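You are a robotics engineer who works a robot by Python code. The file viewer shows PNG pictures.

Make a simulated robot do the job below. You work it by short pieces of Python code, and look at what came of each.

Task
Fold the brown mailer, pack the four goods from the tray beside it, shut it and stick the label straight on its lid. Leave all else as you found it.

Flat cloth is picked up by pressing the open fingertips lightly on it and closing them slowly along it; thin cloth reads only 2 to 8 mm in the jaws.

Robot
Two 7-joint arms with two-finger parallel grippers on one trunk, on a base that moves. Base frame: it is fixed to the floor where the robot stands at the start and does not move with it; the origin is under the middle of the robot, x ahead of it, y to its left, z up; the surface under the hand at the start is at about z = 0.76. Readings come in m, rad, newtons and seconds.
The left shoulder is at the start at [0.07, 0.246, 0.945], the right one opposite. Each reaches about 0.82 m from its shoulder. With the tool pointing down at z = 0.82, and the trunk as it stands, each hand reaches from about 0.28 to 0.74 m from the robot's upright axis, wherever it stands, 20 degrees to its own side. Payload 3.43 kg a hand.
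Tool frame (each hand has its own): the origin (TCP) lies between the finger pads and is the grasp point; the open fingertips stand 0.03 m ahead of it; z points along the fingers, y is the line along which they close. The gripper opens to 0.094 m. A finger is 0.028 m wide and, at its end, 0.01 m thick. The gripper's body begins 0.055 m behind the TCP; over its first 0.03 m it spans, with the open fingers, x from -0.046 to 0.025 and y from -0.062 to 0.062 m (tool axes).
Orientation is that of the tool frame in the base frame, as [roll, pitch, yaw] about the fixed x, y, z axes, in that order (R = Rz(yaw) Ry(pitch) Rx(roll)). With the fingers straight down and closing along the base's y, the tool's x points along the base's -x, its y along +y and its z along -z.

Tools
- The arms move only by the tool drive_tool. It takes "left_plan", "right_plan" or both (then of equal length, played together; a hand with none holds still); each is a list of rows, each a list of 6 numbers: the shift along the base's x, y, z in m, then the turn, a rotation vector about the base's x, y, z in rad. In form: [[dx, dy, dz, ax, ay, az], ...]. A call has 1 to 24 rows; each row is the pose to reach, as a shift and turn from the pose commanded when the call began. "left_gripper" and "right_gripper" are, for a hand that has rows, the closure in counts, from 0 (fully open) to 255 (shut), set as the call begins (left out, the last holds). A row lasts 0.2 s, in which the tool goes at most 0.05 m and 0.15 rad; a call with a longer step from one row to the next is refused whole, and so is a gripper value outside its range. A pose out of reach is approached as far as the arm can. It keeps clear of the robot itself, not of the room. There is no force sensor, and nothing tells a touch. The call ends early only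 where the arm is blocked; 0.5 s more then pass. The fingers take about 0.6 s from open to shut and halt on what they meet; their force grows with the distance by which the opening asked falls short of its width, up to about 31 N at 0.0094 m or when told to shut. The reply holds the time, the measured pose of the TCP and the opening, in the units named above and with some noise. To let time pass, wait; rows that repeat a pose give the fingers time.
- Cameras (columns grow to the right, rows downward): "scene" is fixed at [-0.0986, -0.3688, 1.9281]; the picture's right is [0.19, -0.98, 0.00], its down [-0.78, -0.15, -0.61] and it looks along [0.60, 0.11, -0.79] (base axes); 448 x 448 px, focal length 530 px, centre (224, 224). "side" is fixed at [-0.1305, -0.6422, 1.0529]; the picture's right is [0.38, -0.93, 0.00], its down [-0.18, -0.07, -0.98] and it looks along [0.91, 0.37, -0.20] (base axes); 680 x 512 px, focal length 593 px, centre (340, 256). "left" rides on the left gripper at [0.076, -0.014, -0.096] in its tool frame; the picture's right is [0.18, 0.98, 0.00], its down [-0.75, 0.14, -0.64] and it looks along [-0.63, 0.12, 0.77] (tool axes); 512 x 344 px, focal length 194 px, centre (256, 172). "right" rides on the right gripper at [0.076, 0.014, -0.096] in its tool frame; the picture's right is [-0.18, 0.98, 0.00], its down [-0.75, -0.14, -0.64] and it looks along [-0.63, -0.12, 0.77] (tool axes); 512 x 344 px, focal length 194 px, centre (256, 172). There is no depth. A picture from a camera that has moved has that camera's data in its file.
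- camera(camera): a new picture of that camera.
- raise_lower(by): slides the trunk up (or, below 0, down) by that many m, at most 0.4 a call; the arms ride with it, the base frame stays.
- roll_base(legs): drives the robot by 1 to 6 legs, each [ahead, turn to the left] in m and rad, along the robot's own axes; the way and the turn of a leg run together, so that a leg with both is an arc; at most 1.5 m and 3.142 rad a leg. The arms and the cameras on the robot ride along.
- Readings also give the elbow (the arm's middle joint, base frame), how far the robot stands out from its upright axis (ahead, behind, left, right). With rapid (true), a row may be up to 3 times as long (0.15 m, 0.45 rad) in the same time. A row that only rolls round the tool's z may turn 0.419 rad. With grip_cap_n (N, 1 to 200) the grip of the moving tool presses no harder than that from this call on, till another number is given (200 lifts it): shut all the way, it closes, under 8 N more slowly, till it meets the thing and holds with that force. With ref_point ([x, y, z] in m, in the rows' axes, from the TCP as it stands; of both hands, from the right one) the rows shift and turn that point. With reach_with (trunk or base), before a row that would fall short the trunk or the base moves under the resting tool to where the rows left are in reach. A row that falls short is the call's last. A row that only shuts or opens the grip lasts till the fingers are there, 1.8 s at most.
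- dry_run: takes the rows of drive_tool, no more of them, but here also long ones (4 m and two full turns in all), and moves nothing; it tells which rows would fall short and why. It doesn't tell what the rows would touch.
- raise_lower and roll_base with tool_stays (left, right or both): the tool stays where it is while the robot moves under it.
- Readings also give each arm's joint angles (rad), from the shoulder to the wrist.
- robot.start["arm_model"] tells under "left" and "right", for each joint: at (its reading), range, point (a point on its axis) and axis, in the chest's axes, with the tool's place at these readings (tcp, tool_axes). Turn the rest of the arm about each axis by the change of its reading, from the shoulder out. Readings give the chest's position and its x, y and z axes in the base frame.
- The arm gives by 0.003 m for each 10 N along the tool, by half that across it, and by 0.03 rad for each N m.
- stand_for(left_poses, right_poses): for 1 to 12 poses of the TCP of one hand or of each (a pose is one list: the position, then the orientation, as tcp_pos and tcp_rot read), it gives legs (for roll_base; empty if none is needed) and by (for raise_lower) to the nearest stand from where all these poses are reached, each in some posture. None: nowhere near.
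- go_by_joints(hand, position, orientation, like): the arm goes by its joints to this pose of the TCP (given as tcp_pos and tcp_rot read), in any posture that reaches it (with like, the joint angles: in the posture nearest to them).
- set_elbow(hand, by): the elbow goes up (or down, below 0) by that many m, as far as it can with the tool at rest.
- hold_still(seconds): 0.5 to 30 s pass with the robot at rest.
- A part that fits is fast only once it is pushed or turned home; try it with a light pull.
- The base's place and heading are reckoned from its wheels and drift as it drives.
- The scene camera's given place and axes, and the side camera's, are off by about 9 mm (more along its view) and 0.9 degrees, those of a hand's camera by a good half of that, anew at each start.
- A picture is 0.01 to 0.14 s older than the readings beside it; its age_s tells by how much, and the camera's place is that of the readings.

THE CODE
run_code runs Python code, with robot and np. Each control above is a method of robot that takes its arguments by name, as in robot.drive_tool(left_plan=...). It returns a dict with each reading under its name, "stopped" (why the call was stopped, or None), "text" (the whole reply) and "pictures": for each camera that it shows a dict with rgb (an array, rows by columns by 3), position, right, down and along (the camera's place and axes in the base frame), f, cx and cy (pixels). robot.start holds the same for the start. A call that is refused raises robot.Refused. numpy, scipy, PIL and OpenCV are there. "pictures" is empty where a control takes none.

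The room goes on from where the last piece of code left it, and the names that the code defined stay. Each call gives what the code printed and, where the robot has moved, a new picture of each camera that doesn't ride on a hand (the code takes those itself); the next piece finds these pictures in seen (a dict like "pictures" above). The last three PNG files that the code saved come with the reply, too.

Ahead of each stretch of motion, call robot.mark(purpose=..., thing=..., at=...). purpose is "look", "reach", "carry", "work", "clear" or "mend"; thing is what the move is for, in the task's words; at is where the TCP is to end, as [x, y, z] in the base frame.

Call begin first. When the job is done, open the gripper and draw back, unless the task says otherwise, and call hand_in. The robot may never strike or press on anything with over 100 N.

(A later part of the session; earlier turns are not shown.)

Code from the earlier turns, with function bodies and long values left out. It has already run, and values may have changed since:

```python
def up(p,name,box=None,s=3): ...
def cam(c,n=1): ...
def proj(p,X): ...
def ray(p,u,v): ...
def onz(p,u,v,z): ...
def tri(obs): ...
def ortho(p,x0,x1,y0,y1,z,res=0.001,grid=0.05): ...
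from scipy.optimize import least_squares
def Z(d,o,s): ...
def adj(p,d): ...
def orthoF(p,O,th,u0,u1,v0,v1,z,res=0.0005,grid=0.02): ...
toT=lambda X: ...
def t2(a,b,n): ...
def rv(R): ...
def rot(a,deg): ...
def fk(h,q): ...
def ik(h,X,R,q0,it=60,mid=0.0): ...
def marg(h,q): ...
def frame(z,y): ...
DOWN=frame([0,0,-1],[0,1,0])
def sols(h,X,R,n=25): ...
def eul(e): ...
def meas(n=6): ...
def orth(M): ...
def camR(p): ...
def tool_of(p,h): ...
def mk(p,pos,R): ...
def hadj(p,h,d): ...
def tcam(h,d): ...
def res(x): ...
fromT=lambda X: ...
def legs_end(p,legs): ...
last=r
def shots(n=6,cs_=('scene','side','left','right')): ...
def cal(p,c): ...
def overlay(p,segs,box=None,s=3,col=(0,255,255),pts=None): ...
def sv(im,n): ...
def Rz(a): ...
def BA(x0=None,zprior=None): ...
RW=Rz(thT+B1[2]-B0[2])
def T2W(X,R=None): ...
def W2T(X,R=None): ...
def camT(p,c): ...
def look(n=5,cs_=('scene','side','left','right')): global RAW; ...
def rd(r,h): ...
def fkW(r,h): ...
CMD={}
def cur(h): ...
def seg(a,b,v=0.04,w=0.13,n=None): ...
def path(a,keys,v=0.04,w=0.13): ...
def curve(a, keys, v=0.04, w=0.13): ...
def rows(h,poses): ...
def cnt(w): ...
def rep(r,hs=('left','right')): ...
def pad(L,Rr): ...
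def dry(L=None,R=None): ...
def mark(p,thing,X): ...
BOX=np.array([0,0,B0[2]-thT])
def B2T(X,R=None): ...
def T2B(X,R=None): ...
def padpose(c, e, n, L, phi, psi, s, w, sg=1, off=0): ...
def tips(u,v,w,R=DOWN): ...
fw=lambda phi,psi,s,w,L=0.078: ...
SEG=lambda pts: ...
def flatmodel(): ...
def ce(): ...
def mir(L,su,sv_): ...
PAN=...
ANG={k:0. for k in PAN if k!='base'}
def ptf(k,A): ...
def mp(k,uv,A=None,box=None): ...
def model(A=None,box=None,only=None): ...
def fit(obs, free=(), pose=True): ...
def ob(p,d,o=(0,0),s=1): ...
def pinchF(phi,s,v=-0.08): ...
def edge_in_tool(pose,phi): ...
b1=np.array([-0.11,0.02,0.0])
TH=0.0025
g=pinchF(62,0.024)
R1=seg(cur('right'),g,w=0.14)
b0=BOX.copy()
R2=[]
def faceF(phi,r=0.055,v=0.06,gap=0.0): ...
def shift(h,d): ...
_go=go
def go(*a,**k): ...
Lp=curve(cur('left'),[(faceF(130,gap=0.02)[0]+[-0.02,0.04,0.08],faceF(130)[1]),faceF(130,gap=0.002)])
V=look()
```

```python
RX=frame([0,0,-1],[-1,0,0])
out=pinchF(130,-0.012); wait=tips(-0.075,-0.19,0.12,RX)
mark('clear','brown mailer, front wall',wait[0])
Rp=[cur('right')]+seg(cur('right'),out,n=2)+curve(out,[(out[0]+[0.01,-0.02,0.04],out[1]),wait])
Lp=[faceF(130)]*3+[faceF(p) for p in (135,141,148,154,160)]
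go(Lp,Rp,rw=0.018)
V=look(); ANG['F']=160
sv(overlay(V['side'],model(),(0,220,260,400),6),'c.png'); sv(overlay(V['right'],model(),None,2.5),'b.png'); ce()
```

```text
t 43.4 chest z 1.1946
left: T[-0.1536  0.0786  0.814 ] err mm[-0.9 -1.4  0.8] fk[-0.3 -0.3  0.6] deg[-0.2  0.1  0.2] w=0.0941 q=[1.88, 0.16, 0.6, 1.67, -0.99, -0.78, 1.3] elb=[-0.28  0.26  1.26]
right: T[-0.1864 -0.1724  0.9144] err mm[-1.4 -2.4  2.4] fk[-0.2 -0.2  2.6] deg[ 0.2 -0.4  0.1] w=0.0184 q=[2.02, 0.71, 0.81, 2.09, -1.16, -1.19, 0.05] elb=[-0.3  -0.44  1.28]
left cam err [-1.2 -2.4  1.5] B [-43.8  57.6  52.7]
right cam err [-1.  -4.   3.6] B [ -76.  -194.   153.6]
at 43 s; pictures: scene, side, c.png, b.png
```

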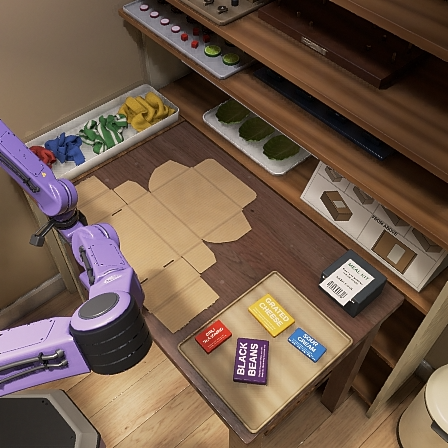

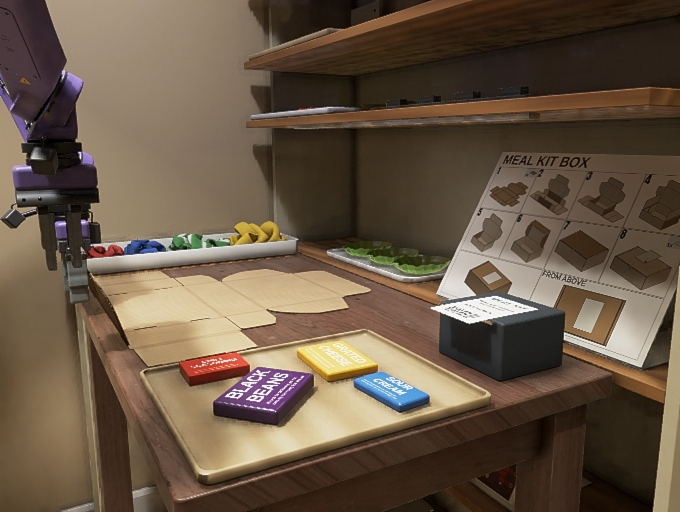

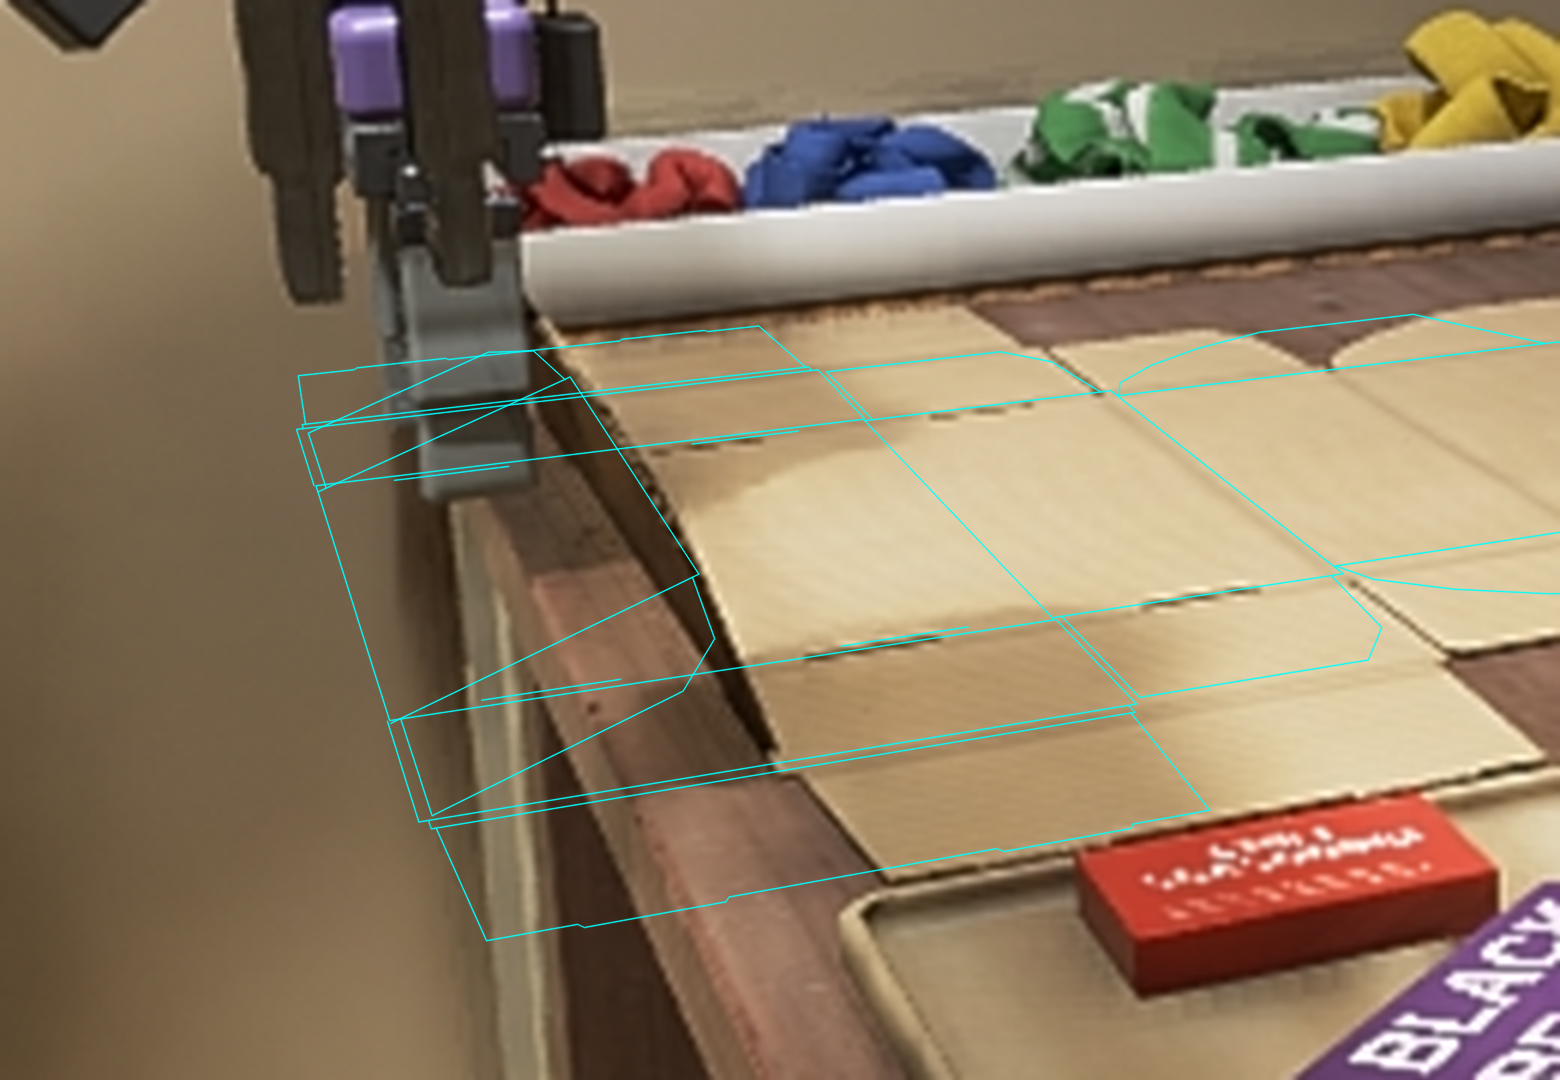

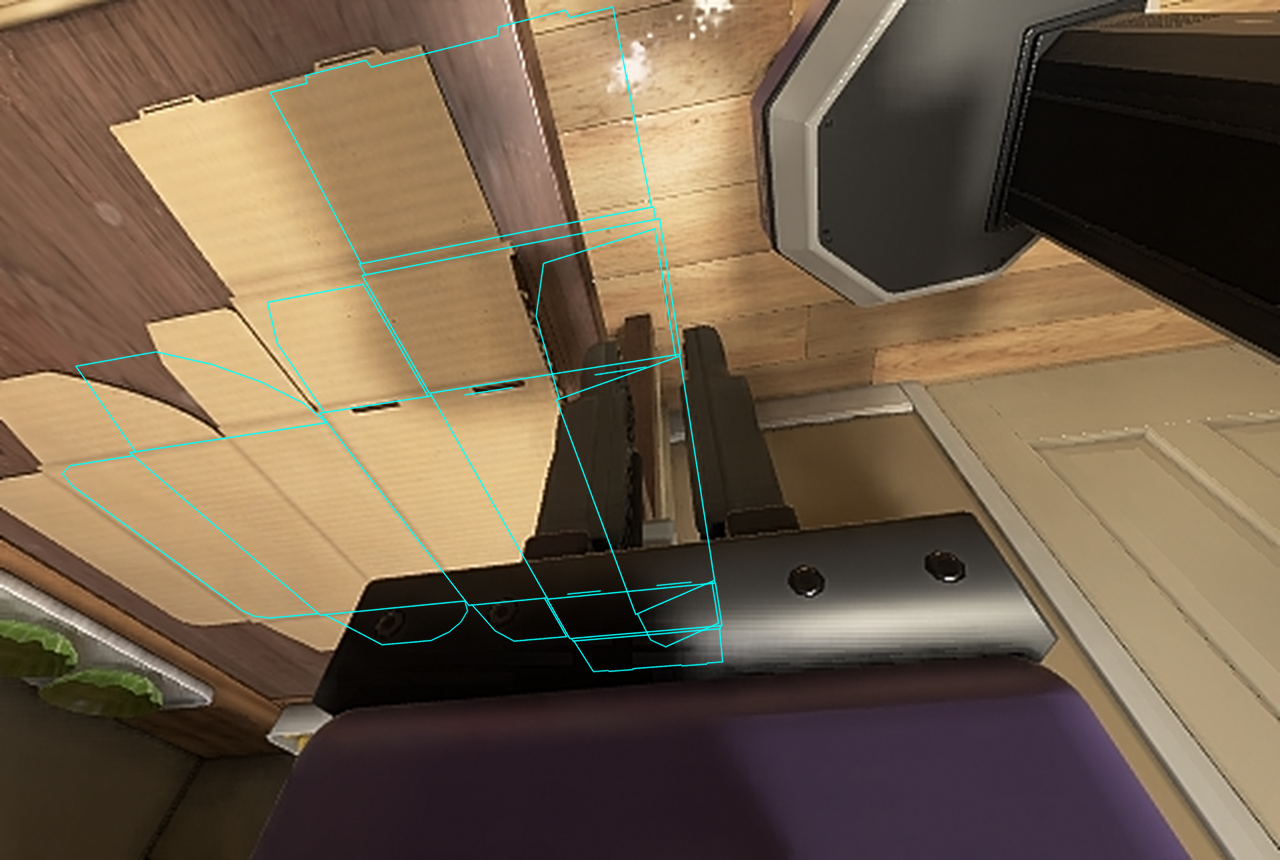

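```python
BOX[:]=[-0.025,0.03,0]; ANG['F']=64
fit(ob(V['right'],{'s1':(523,383),'s2':(473,390),'s3':(398,404),'s4':(354,410),('iR',(75.5,-284.5)):(111,127),('iR',(-75.5,-284.5)):(424,46),('base',(83,-122.8)):(319,411)},s=2.5)+ob(V['side'],{'l3':(930,417),'l4':(1033,404),'s1':(806,659),'s4':(1258,588)},(0,220),6))
sv(overlay(V['scene'],model(),(30,120,300,350),5),'a.png'); sv(overlay(V['left'],model(),None,2.5),'b.png'); sv(overlay(V['right'],model(),(0,0,300,280),5),'c.png')
print(W2T(np.r_[last['robot x, y, heading'][:2],0]),np.degrees(last['robot x, y, heading'][2]-np.arctan2(RW[1,0],RW[0,0])))
```

```text
BOX [-0.0339  0.0182] 0.58 {} res [0.5, -0.4, 1.1, -0.0, 0.3, -0.6, -0.1, -0.0, 0.5, 0.5, -0.7, -0.2, -0.5, -0.2, 0.7, -0.3, 0.2, -0.2, 0.1, -0.9, -0.3, -0.6]
[-0.60560893 -0.03697949  0.        ] 3.449937726184182
at 43 s; pictures: a.png, b.png, c.png
```

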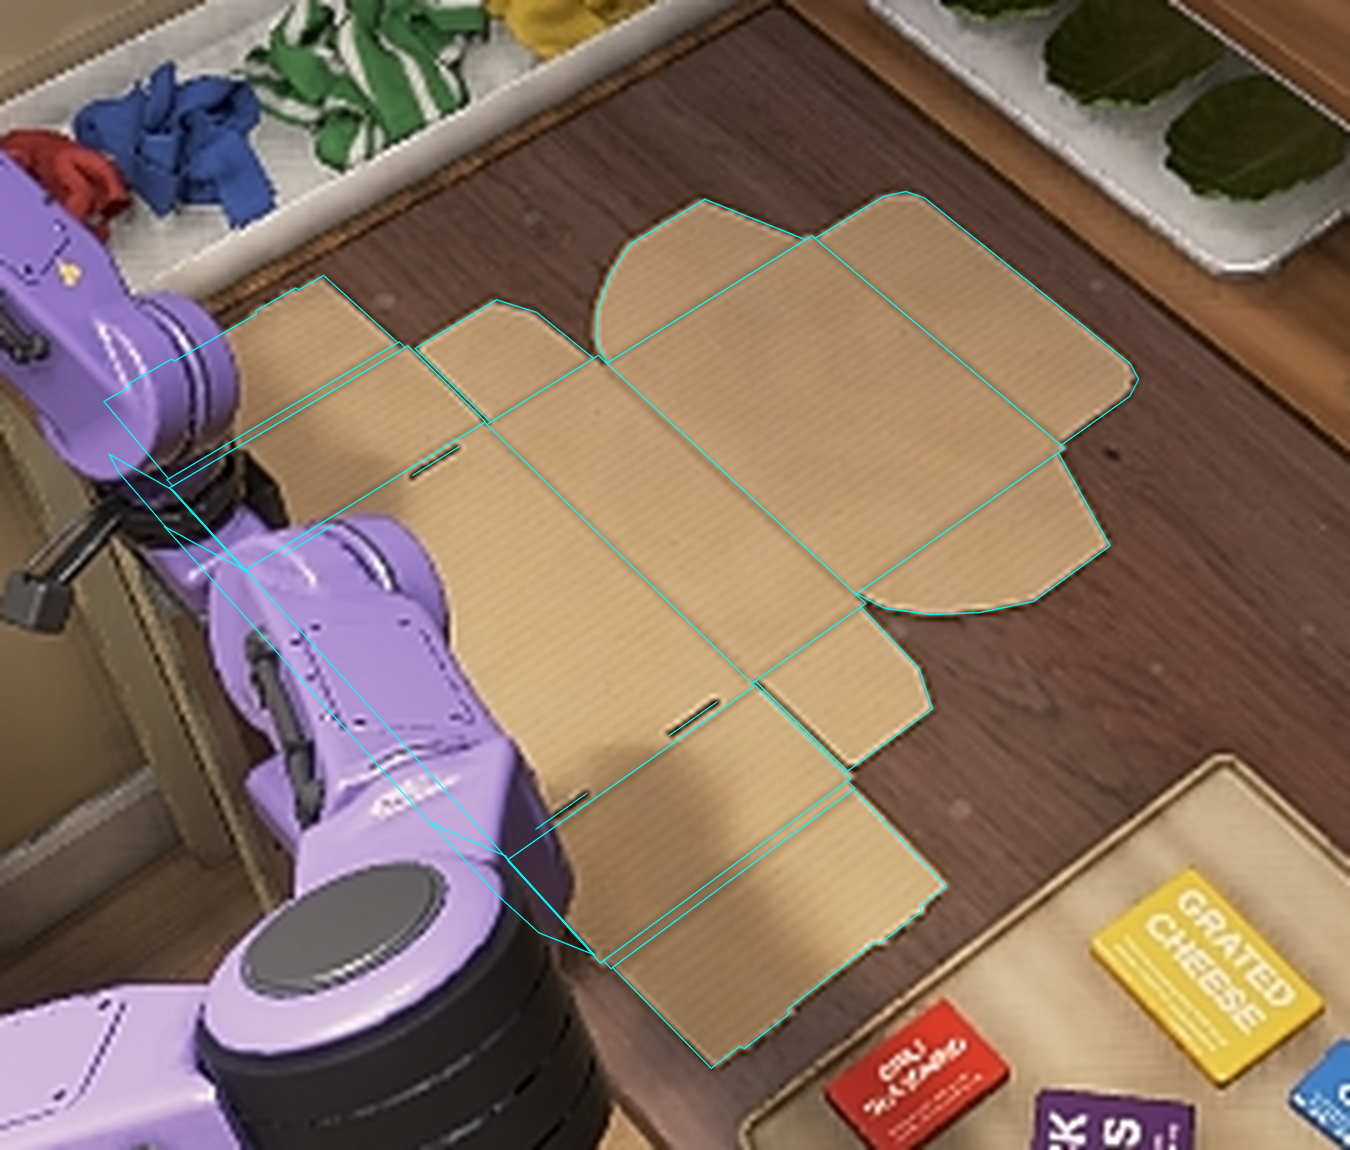

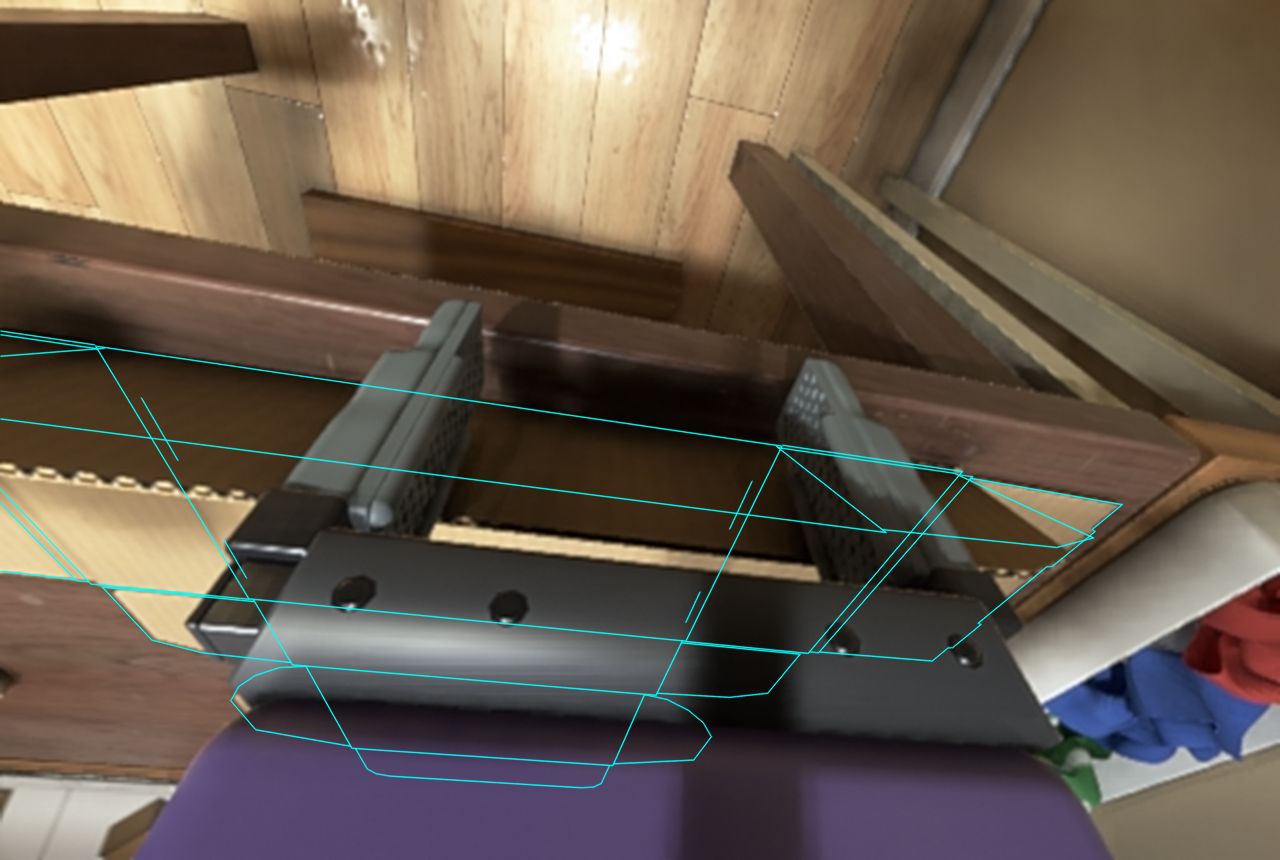

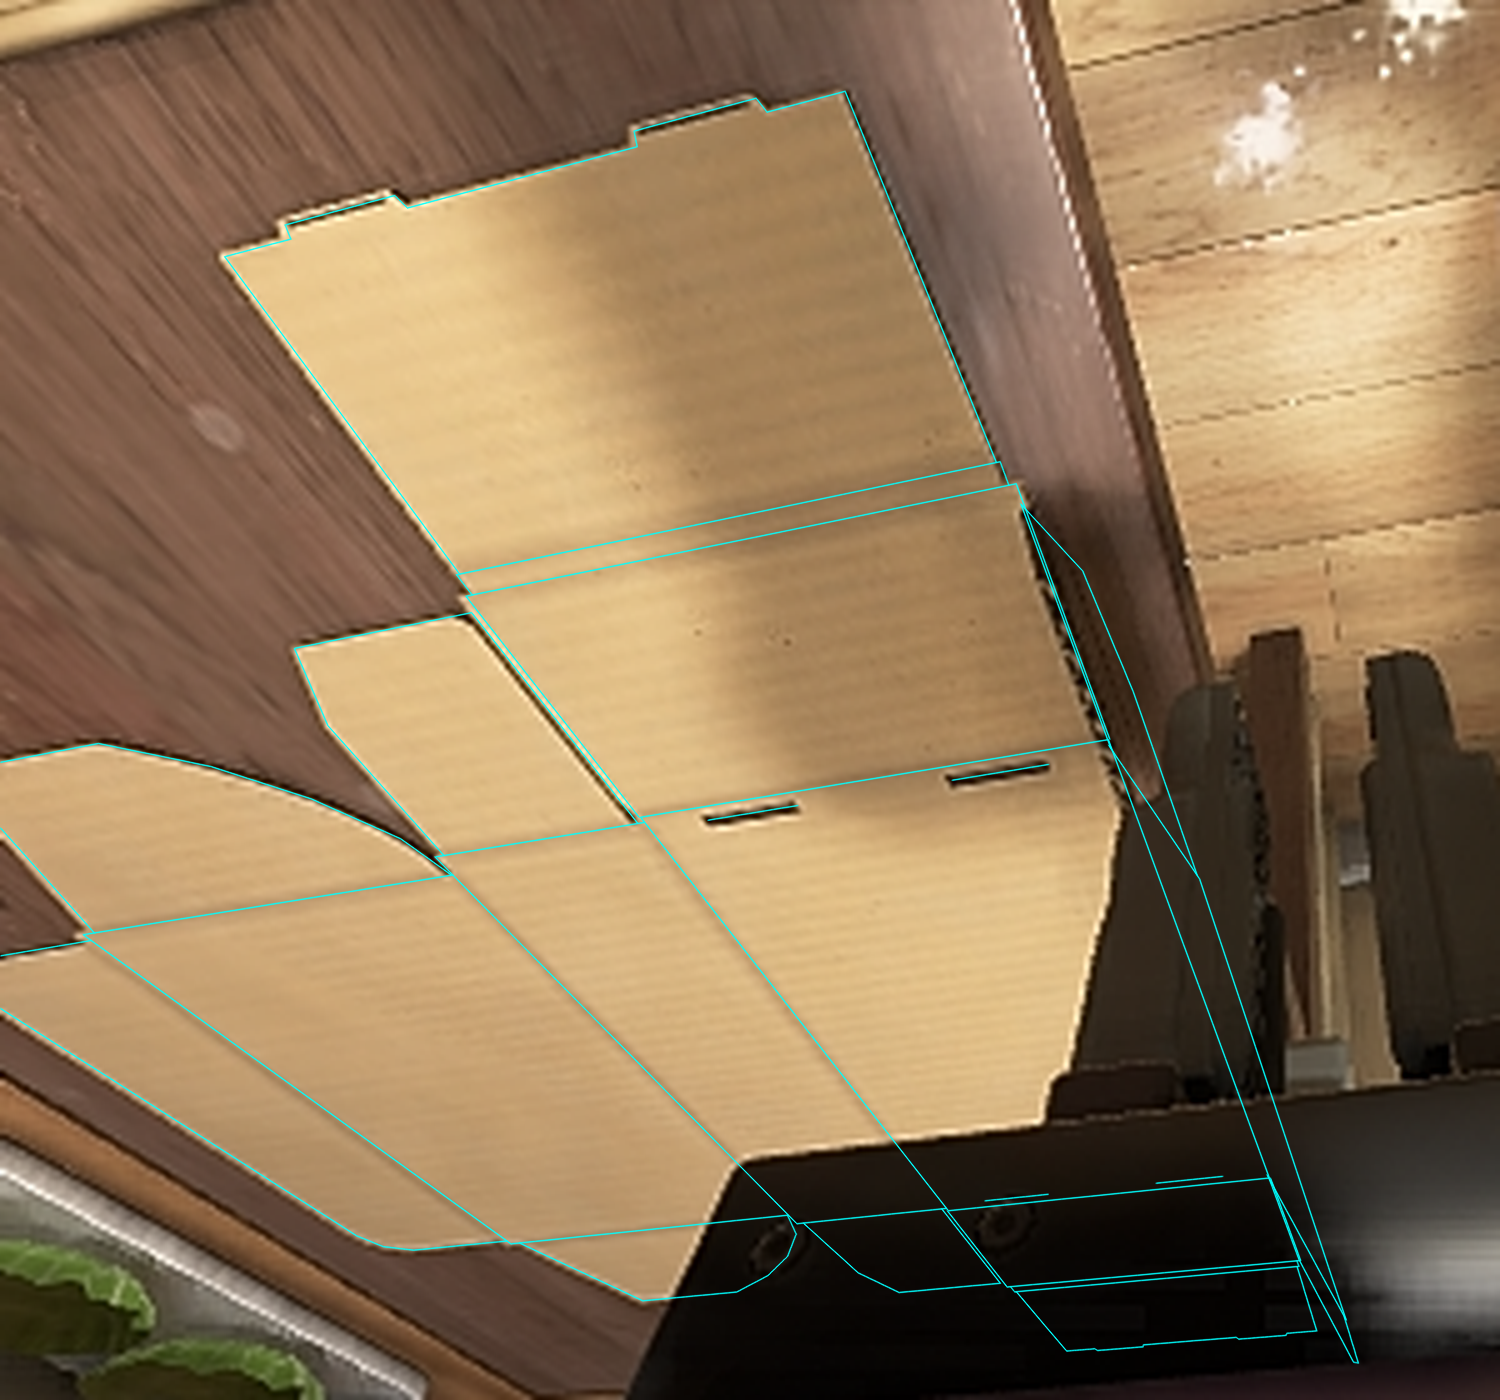

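```python
fit([(V['left'],('F',(-158.7,-60)),np.array([0,0]))][:0]+ob(V['right'],{('F',(-158.7,-121.8)):(1122,800)},s=5),free=['F'],pose=False)
def holdB(u,v,press=0.0,R=DOWN): return tips(u,v,0.0006-press,R)
mark('reach','brown mailer, hold the base',holdB(0.11,-0.03)[0])
before={h:cur(h) for h in CMD}
r=robot.roll_base(legs=[[0.15,0.0]],tool_stays='both'); last=r; print(r['text']); rep(r); ce()
V=look()
sv(overlay(V['left'],model(),None,2.5),'b.png'); sv(overlay(V['right'],model(),(0,0,300,280),5),'c.png'); sv(overlay(V['side'],model(),(0,220,260,400),6),'a.png')
```

```text
BOX [-0.0339  0.0182] 0.58 {'F': np.float64(78.6)} res [0.3, 21.2]
time_s: 46.4
left_tcp_pos: [0.6349, 0.1629, 0.8151]
left_tcp_rot: [-3.138, -0.001, 2.49]
left_width: 0.0941
left_joint angles: [2.054, 0.012, 0.489, 2.059, -1.332, -0.501, 1.751]
left_elbow: [0.7083, 0.2904, 1.3063]
right_tcp_pos: [0.4571, -0.0157, 0.9149]
right_tcp_rot: [-3.137, 0.002, -2.227]
right_width: 0.0184
right_joint angles: [2.11, 0.796, 0.714, 2.477, -1.372, -1.18, 0.372]
right_elbow: [0.271, -0.2305, 1.2869]
trunk travel left (down, up): [-0.775, 0.065]
robot x, y, heading: [0.2923, 0.2827, -0.588]
stands out: [0.417, 0.272, 0.31, 0.517]
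chest position: [0.293, 0.2847, 1.1939]
chest axes: [[0.8297, -0.5582, 0.0002], [0.5582, 0.8297, 0.0001], [-0.0002, 0.0001, 1.0]]
cut short: leg 1
left: T[-0.1544  0.0788  0.8151] err mm[-1.7 -1.2  1.9] fk[-2.3 -2.9  0.6] deg[-0.2  0.1  0.1] w=0.0941 q=[2.05, 0.01, 0.49, 2.06, -1.33, -0.5, 1.75] elb=[-0.17  0.22  1.31]
right: T[-0.187  -0.1711  0.9149] err mm[-2.  -1.1  2.9] fk[-3.4 -2.6  2.2] deg[ 0.1 -0.3 -0.2] w=0.0184 q=[2.11, 0.8, 0.71, 2.48, -1.37, -1.18, 0.37] elb=[-0.2  -0.45  1.29]
left cam err [-1.9 -2.6  1.7] B [-120.    60.4   52.9]
right cam err [-2.5 -4.7  1.7] B [-155.5 -191.3  151.7]
at 46 s; pictures: scene, side, b.png, c.png, a.png
```

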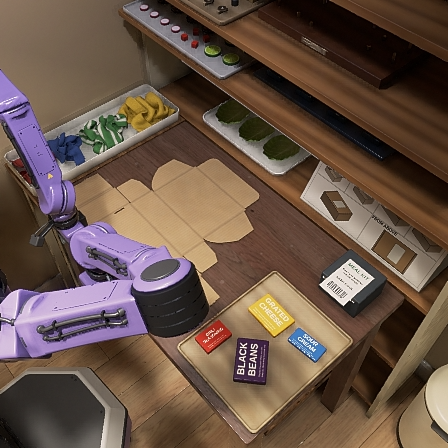

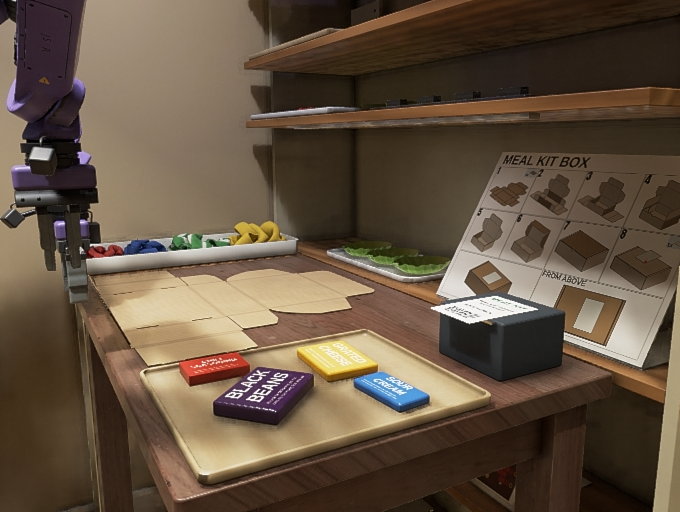

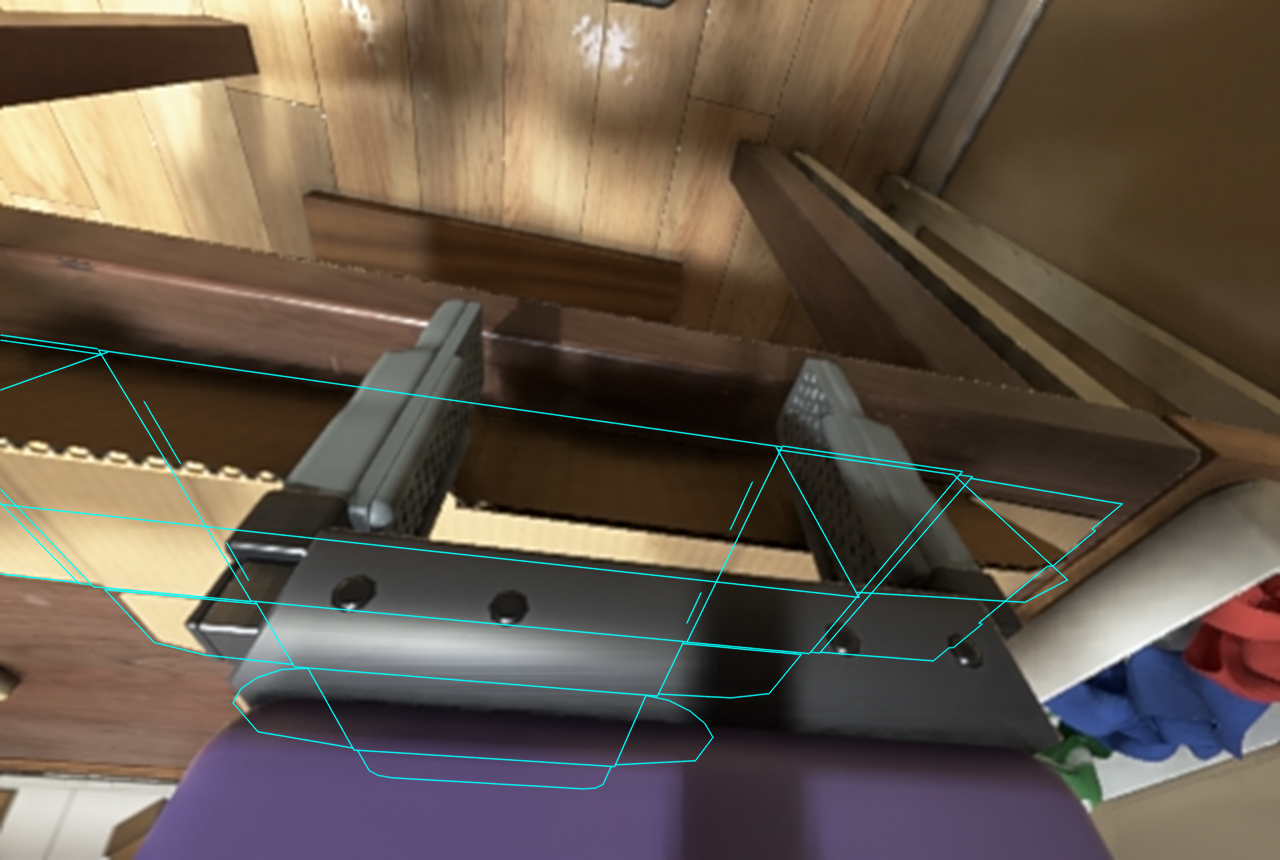

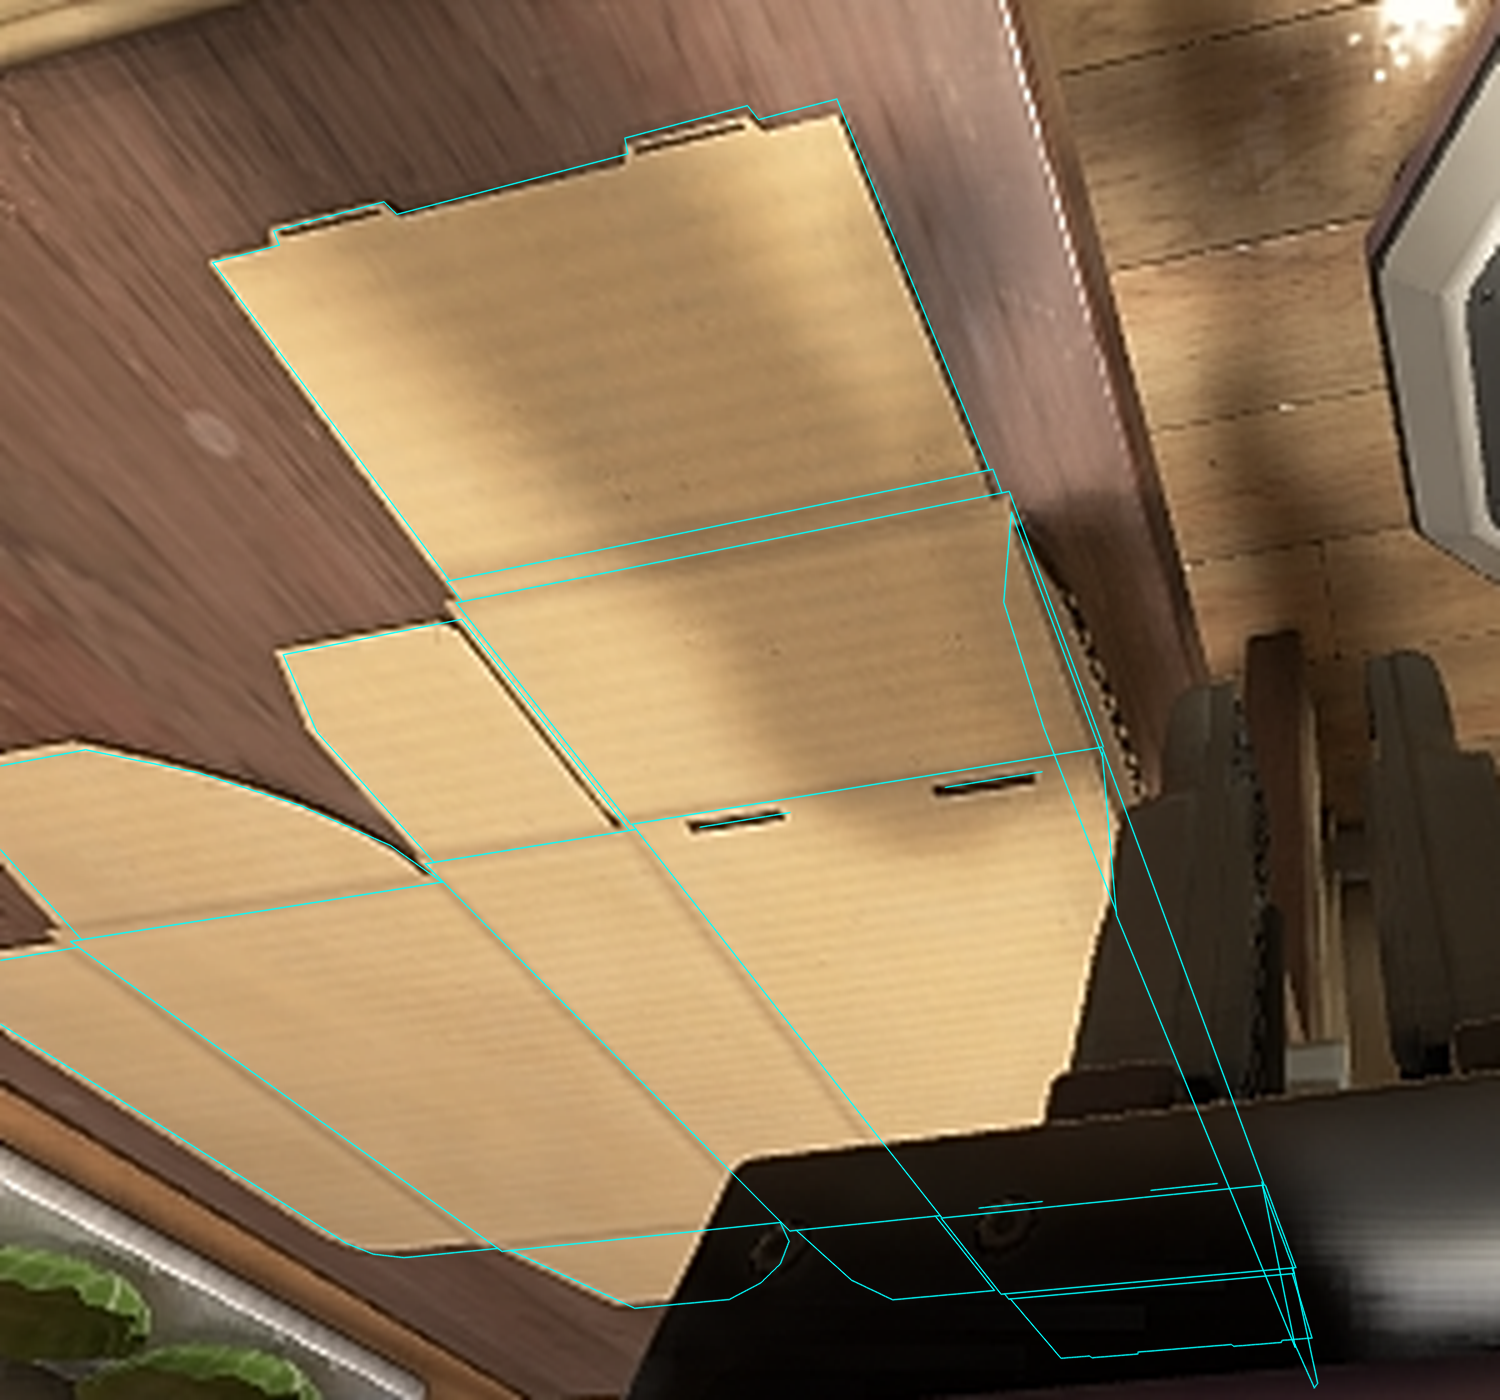

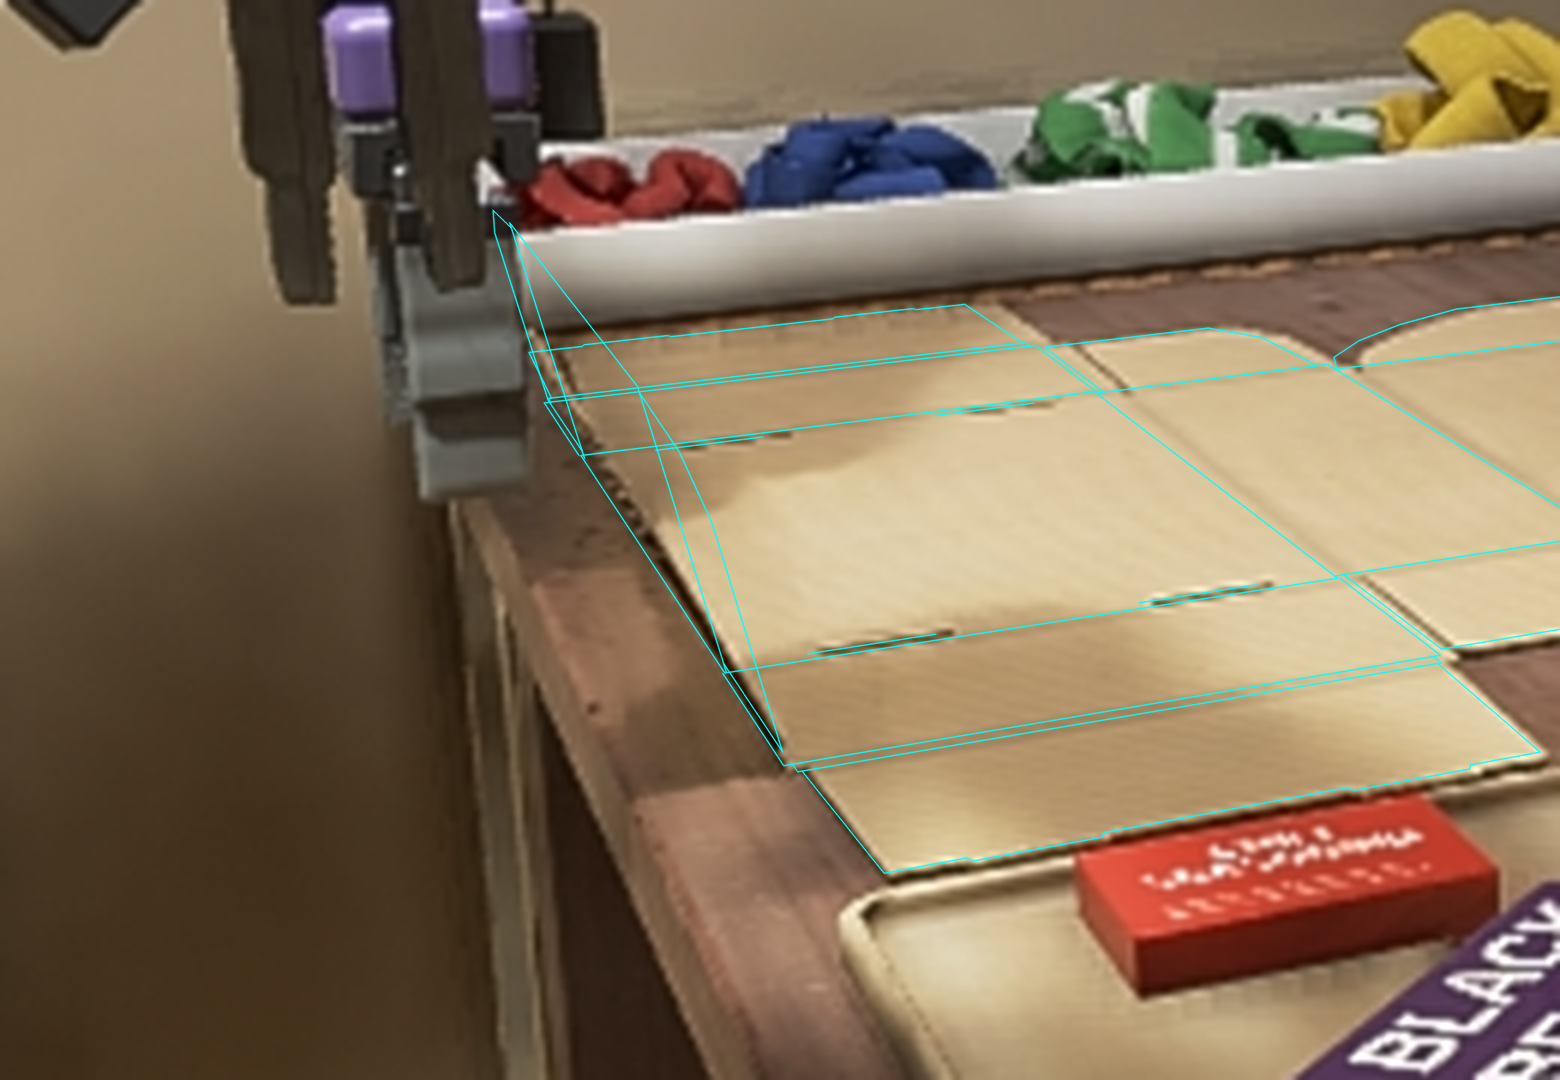

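```python
from scipy.ndimage import map_coordinates,gaussian_filter
def toolT(h):
    p=robot.camera(camera=h)['pictures'][h]; return W2T(*tool_of(p,h))
def sync(*hs):
    for h in hs: CMD[h]=T2W(*toolT(h))
def rep(r,hs=('left','right')):
    for h in hs:
        X,R=toolT(h); Xc,Rc=cur(h); Xr=W2T(rd(r,h)[0]-[0.0013,0.0012,0])
        print(f"{h}: B{(T2B(X)*1000).round(1)} err{((X-Xc)*1000).round(1)} rd{((Xr-Xc)*1000).round(1)} deg{np.degrees(rv(R@Rc.T)).round(1)} w={r[h+'_width']} q={np.round(r[h+'_joint angles'],2).tolist()} elb={W2T(r[h+'_elbow']).round(2)}")
sync('left','right')
EXT={'tuck':range(0,7),'dL':range(1,6),'dR':range(1,6),'eKL':[1,2,3],'eKR':[1,2,3],'iL':[0,1,5,9,10],'iR':[0,1,5,9,10],'eFL':[1,2,3],'eFR':[1,2,3],'F':[1]}
def refine(V,cams,panels,free=(),rng_=(6,3,2),pose=True,slots=True):
    def unp(x):
        A=dict(ANG); A.update(zip(free,x[3:])); return A,(np.array(x[:3]) if pose else BOX)
    x=np.r_[BOX,[ANG[k] for k in free]]
    S=[]
    for k in panels:
        o=np.array(PAN[k][3],float); cen=o.mean(0)
        for i in EXT[k]:
            a,b=o[i],o[i+1]; L=np.linalg.norm(b-a); t=(b-a)/L; n=np.array([-t[1],t[0]]); n*=np.sign(n@(cen-(a+b)/2))
            for f in np.linspace(0,1,max(1,int(L/8))+2)[1:-1]: S.append((k,a+f*(b-a),t,n,0))
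    if slots:
        for g in(1,-1):
            for su in(1,-1):
                for f in(33,43,53): S.append(('base',np.array([f*su,118.7*g]),np.array([1.,0]),np.array([0,1.]),1))
    ks=sorted({s[0] for s in S}); G={c:gaussian_filter(V[c]['rgb'][...,1].astype(float),0.6) for c in cams}
    def pts(A,b,off=None):
        out=np.zeros((len(S),3))
        for k in ks:
            I=[i for i,s in enumerate(S) if s[0]==k]; out[I]=mp(k,[S[i][1]+(0 if off is None else S[i][off]) for i in I],A,b)
        return out
    for Rg in rng_:
        A,b=unp(x); X=pts(A,b); Xt=pts(A,b,2); Xn=pts(A,b,3); M=[]
        for c in cams:
            p=V[c]; uv=proj(p,X); t=proj(p,Xt)-uv; t/=np.linalg.norm(t,axis=1)[:,None]; n=np.c_[-t[:,1],t[:,0]]; n*=np.sign(((proj(p,Xn)-uv)*n).sum(1))[:,None]
            d=np.arange(-Rg,Rg+.01,.2); H,W=G[c].shape
            for i in range(len(S)):
                if (X[i]-p['position'])@p['along']<0.02 or not(8<uv[i,0]<W-8 and 8<uv[i,1]<H-8): continue
                def sm(dd,im=G[c]): q=uv[i]+np.atleast_1d(dd)[:,None]*n[i]-.5; return map_coordinates(im,[q[:,1],q[:,0]],order=1)
                g=(np.minimum(sm(d+2.5),sm(d-2.5))-sm(d)) if S[i][4] else sm(d+.7)-sm(d-.7); j=g.argmax()
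                col=[sm(d[j]+3,p['rgb'][...,ch].astype(float))[0] for ch in range(3)]
                if g[j]>18 and 0<j<len(d)-1 and col[0]>col[1]>col[2] and col[1]>85 and col[1]-col[2]>18: M.append((c,i,uv[i]+d[j]*n[i],n[i]))
        def res(x):
            X=pts(*unp(x)); U={c:proj(V[c],X) for c in cams}; return np.array([(U[c][i]-q)@n for c,i,q,n in M])
        s=least_squares(res,x,x_scale=np.r_[.001,.001,.01,np.ones(len(free))],loss='cauchy',f_scale=0.6); x=s.x
    A,b=unp(x); ANG.update(A); BOX[:]=b
    print('BOX',BOX[:2].round(4),np.degrees(BOX[2]).round(2),{k:round(float(ANG[k]),1) for k in free},{c:sum(m[0]==c for m in M) for c in cams},'med',np.median(np.abs(s.fun)).round(2))
FLAT=['tuck','dL','dR','eKL','eKR','iL','iR']
BOX[0]+=0.003
refine(V,['scene','side'],FLAT); refine(V,['right','left'],FLAT)
ANG['F']=67
def pushF(phi,lean,r=0.06,v=0.03,gap=0.0):
    f=np.radians(phi); e=np.array([-np.cos(f),0,np.sin(f)]); m=np.array([np.sin(f),0,np.cos(f)])
    c=np.array([-0.0805,v,0])+r*e-(TH+gap)*m; R=rot([0,1,0],-lean)@DOWN
    c=c+0.013*R[:,0]; return tips(*c,R)
H=holdB(0.135,-0.03,-0.004); Hp=holdB(0.135,-0.03,0.009)
Rp=curve(cur('right'),[(H[0]+[-0.03,-0.05,0.14],H[1]),H])
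Lp=curve(cur('left'),[pushF(67,22,gap=0.012)],v=0.015,w=0.06)
PU=[pushF(p,np.interp(p,[67,100],[22,0])) for p in (70,77,84,91,98,105,112,119,126,133,140,147,154,160)]
dry(Lp,Rp); dry(Lp+[Lp[-1]]*(len(Rp)-len(Lp))+PU+[pushF(177,0)],Rp)
print([(T2B(p[0])*1000).round() for p in (cur('left'),Lp[-1],PU[0],PU[-1])],len(Lp),len(Rp))
```

```text
BOX [-0.0281  0.0181] -0.38 {} {'scene': 150, 'side': 190} med 0.2
BOX [-0.0279  0.0193] -0.52 {} {'right': 103, 'left': 19} med 0.22
14 rows: every row is in reach
29 rows: every row is in reach
[array([-127.,   57.,   53.]), array([-141.,   30.,   73.]), array([-126.,   30.,   79.]), array([-38.,  30.,  53.])] 7 14
at 46 s; pictures: scene, side
```

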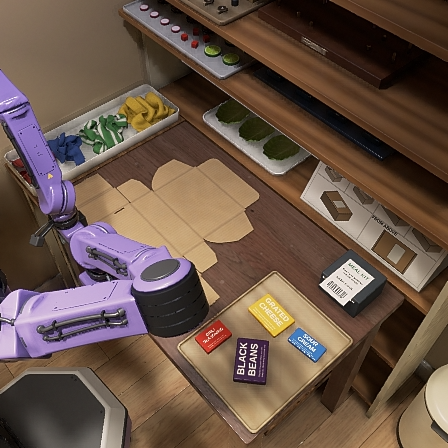

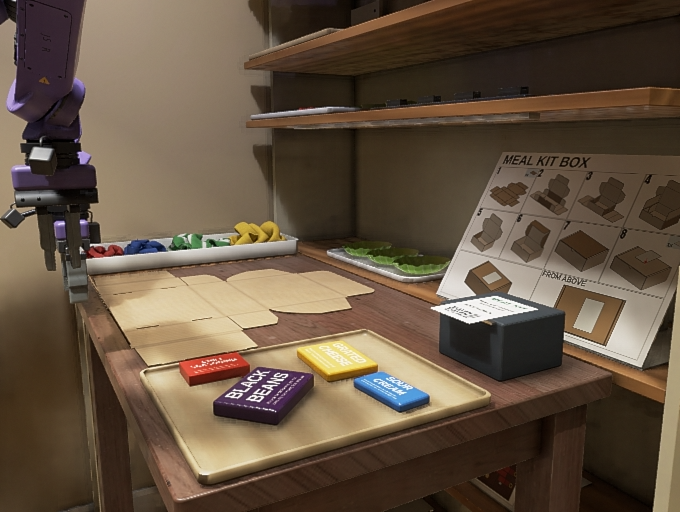

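```python
H=holdB(0.105,-0.015,-0.003,RX); Hp=holdB(0.105,-0.015,0.009,RX)
Rp=curve(cur('right'),[(H[0]+[-0.03,-0.06,0.15],H[1]),H])+seg(H,Hp,n=2)
pf=lambda p,l,**k:pushF(p,l,v=0.045,**k)
Lp=curve(cur('left'),[pf(67,22,gap=0.012)],v=0.015,w=0.06)
Lp=[cur('left')]*(len(Rp)-len(Lp))+Lp
PU=[pf(p,np.interp(p,[67,100],[22,0])) for p in (70,77,84,91,98,105,112,119,126,133,140,147,154,160)]
if 'every' in dry(Lp+PU,Rp):
    mark('reach','brown mailer, hold the base',Hp[0]); go(Lp,Rp,rw=0.094)
    mark('work','brown mailer, crease the front wall',PU[-1][0]); go(PU)
    V=look(); ANG['F']=160
    sv(overlay(V['side'],model(),(0,220,260,400),6),'c.png'); sv(overlay(V['left'],model(),None,2.5),'b.png')
```

```text
26 rows: every row is in reach
t 50.0 chest z 1.1953
left: B[-142.5   45.8   72.1] err[-1.9  0.9 -0.4] rd[-0.8 -0.9 -0.1] deg[-0.1 -0.3  0.2] w=0.0941 q=[2.07, -0.05, 0.56, 2.29, -2.11, -0.89, 2.8] elb=[-0.18  0.2   1.31]
right: B[104.7 -12.8  30.5] err[-0.3  2.2  8.9] rd[-0.9  3.9 10.3] deg[ 0.2 -0.1 -0.3] w=0.0935 q=[1.4, -0.11, 1.0, 0.71, -0.89, -1.27, -0.35] elb=[-0.14 -0.2   1.13]
t 53.3 chest z 1.1942
left: B[-41.1  43.9  57.8] err[-3.2 -1.1  5. ] rd[-2.2 -0.4  8.1] deg[-0.  -0.  -0.2] w=0.0941 q=[1.95, 0.08, 0.57, 1.74, -0.96, -0.71, 1.34] elb=[-0.17  0.24  1.28]
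right: B[103.8 -12.7  30. ] err[-1.2  2.3  8.4] rd[-0.5  3.9  9.5] deg[ 0.2  0.  -0.2] w=0.0929 q=[1.39, -0.11, 1.0, 0.7, -0.89, -1.28, -0.36] elb=[-0.14 -0.2   1.13]
at 54 s; pictures: scene, side, c.png, b.png
```

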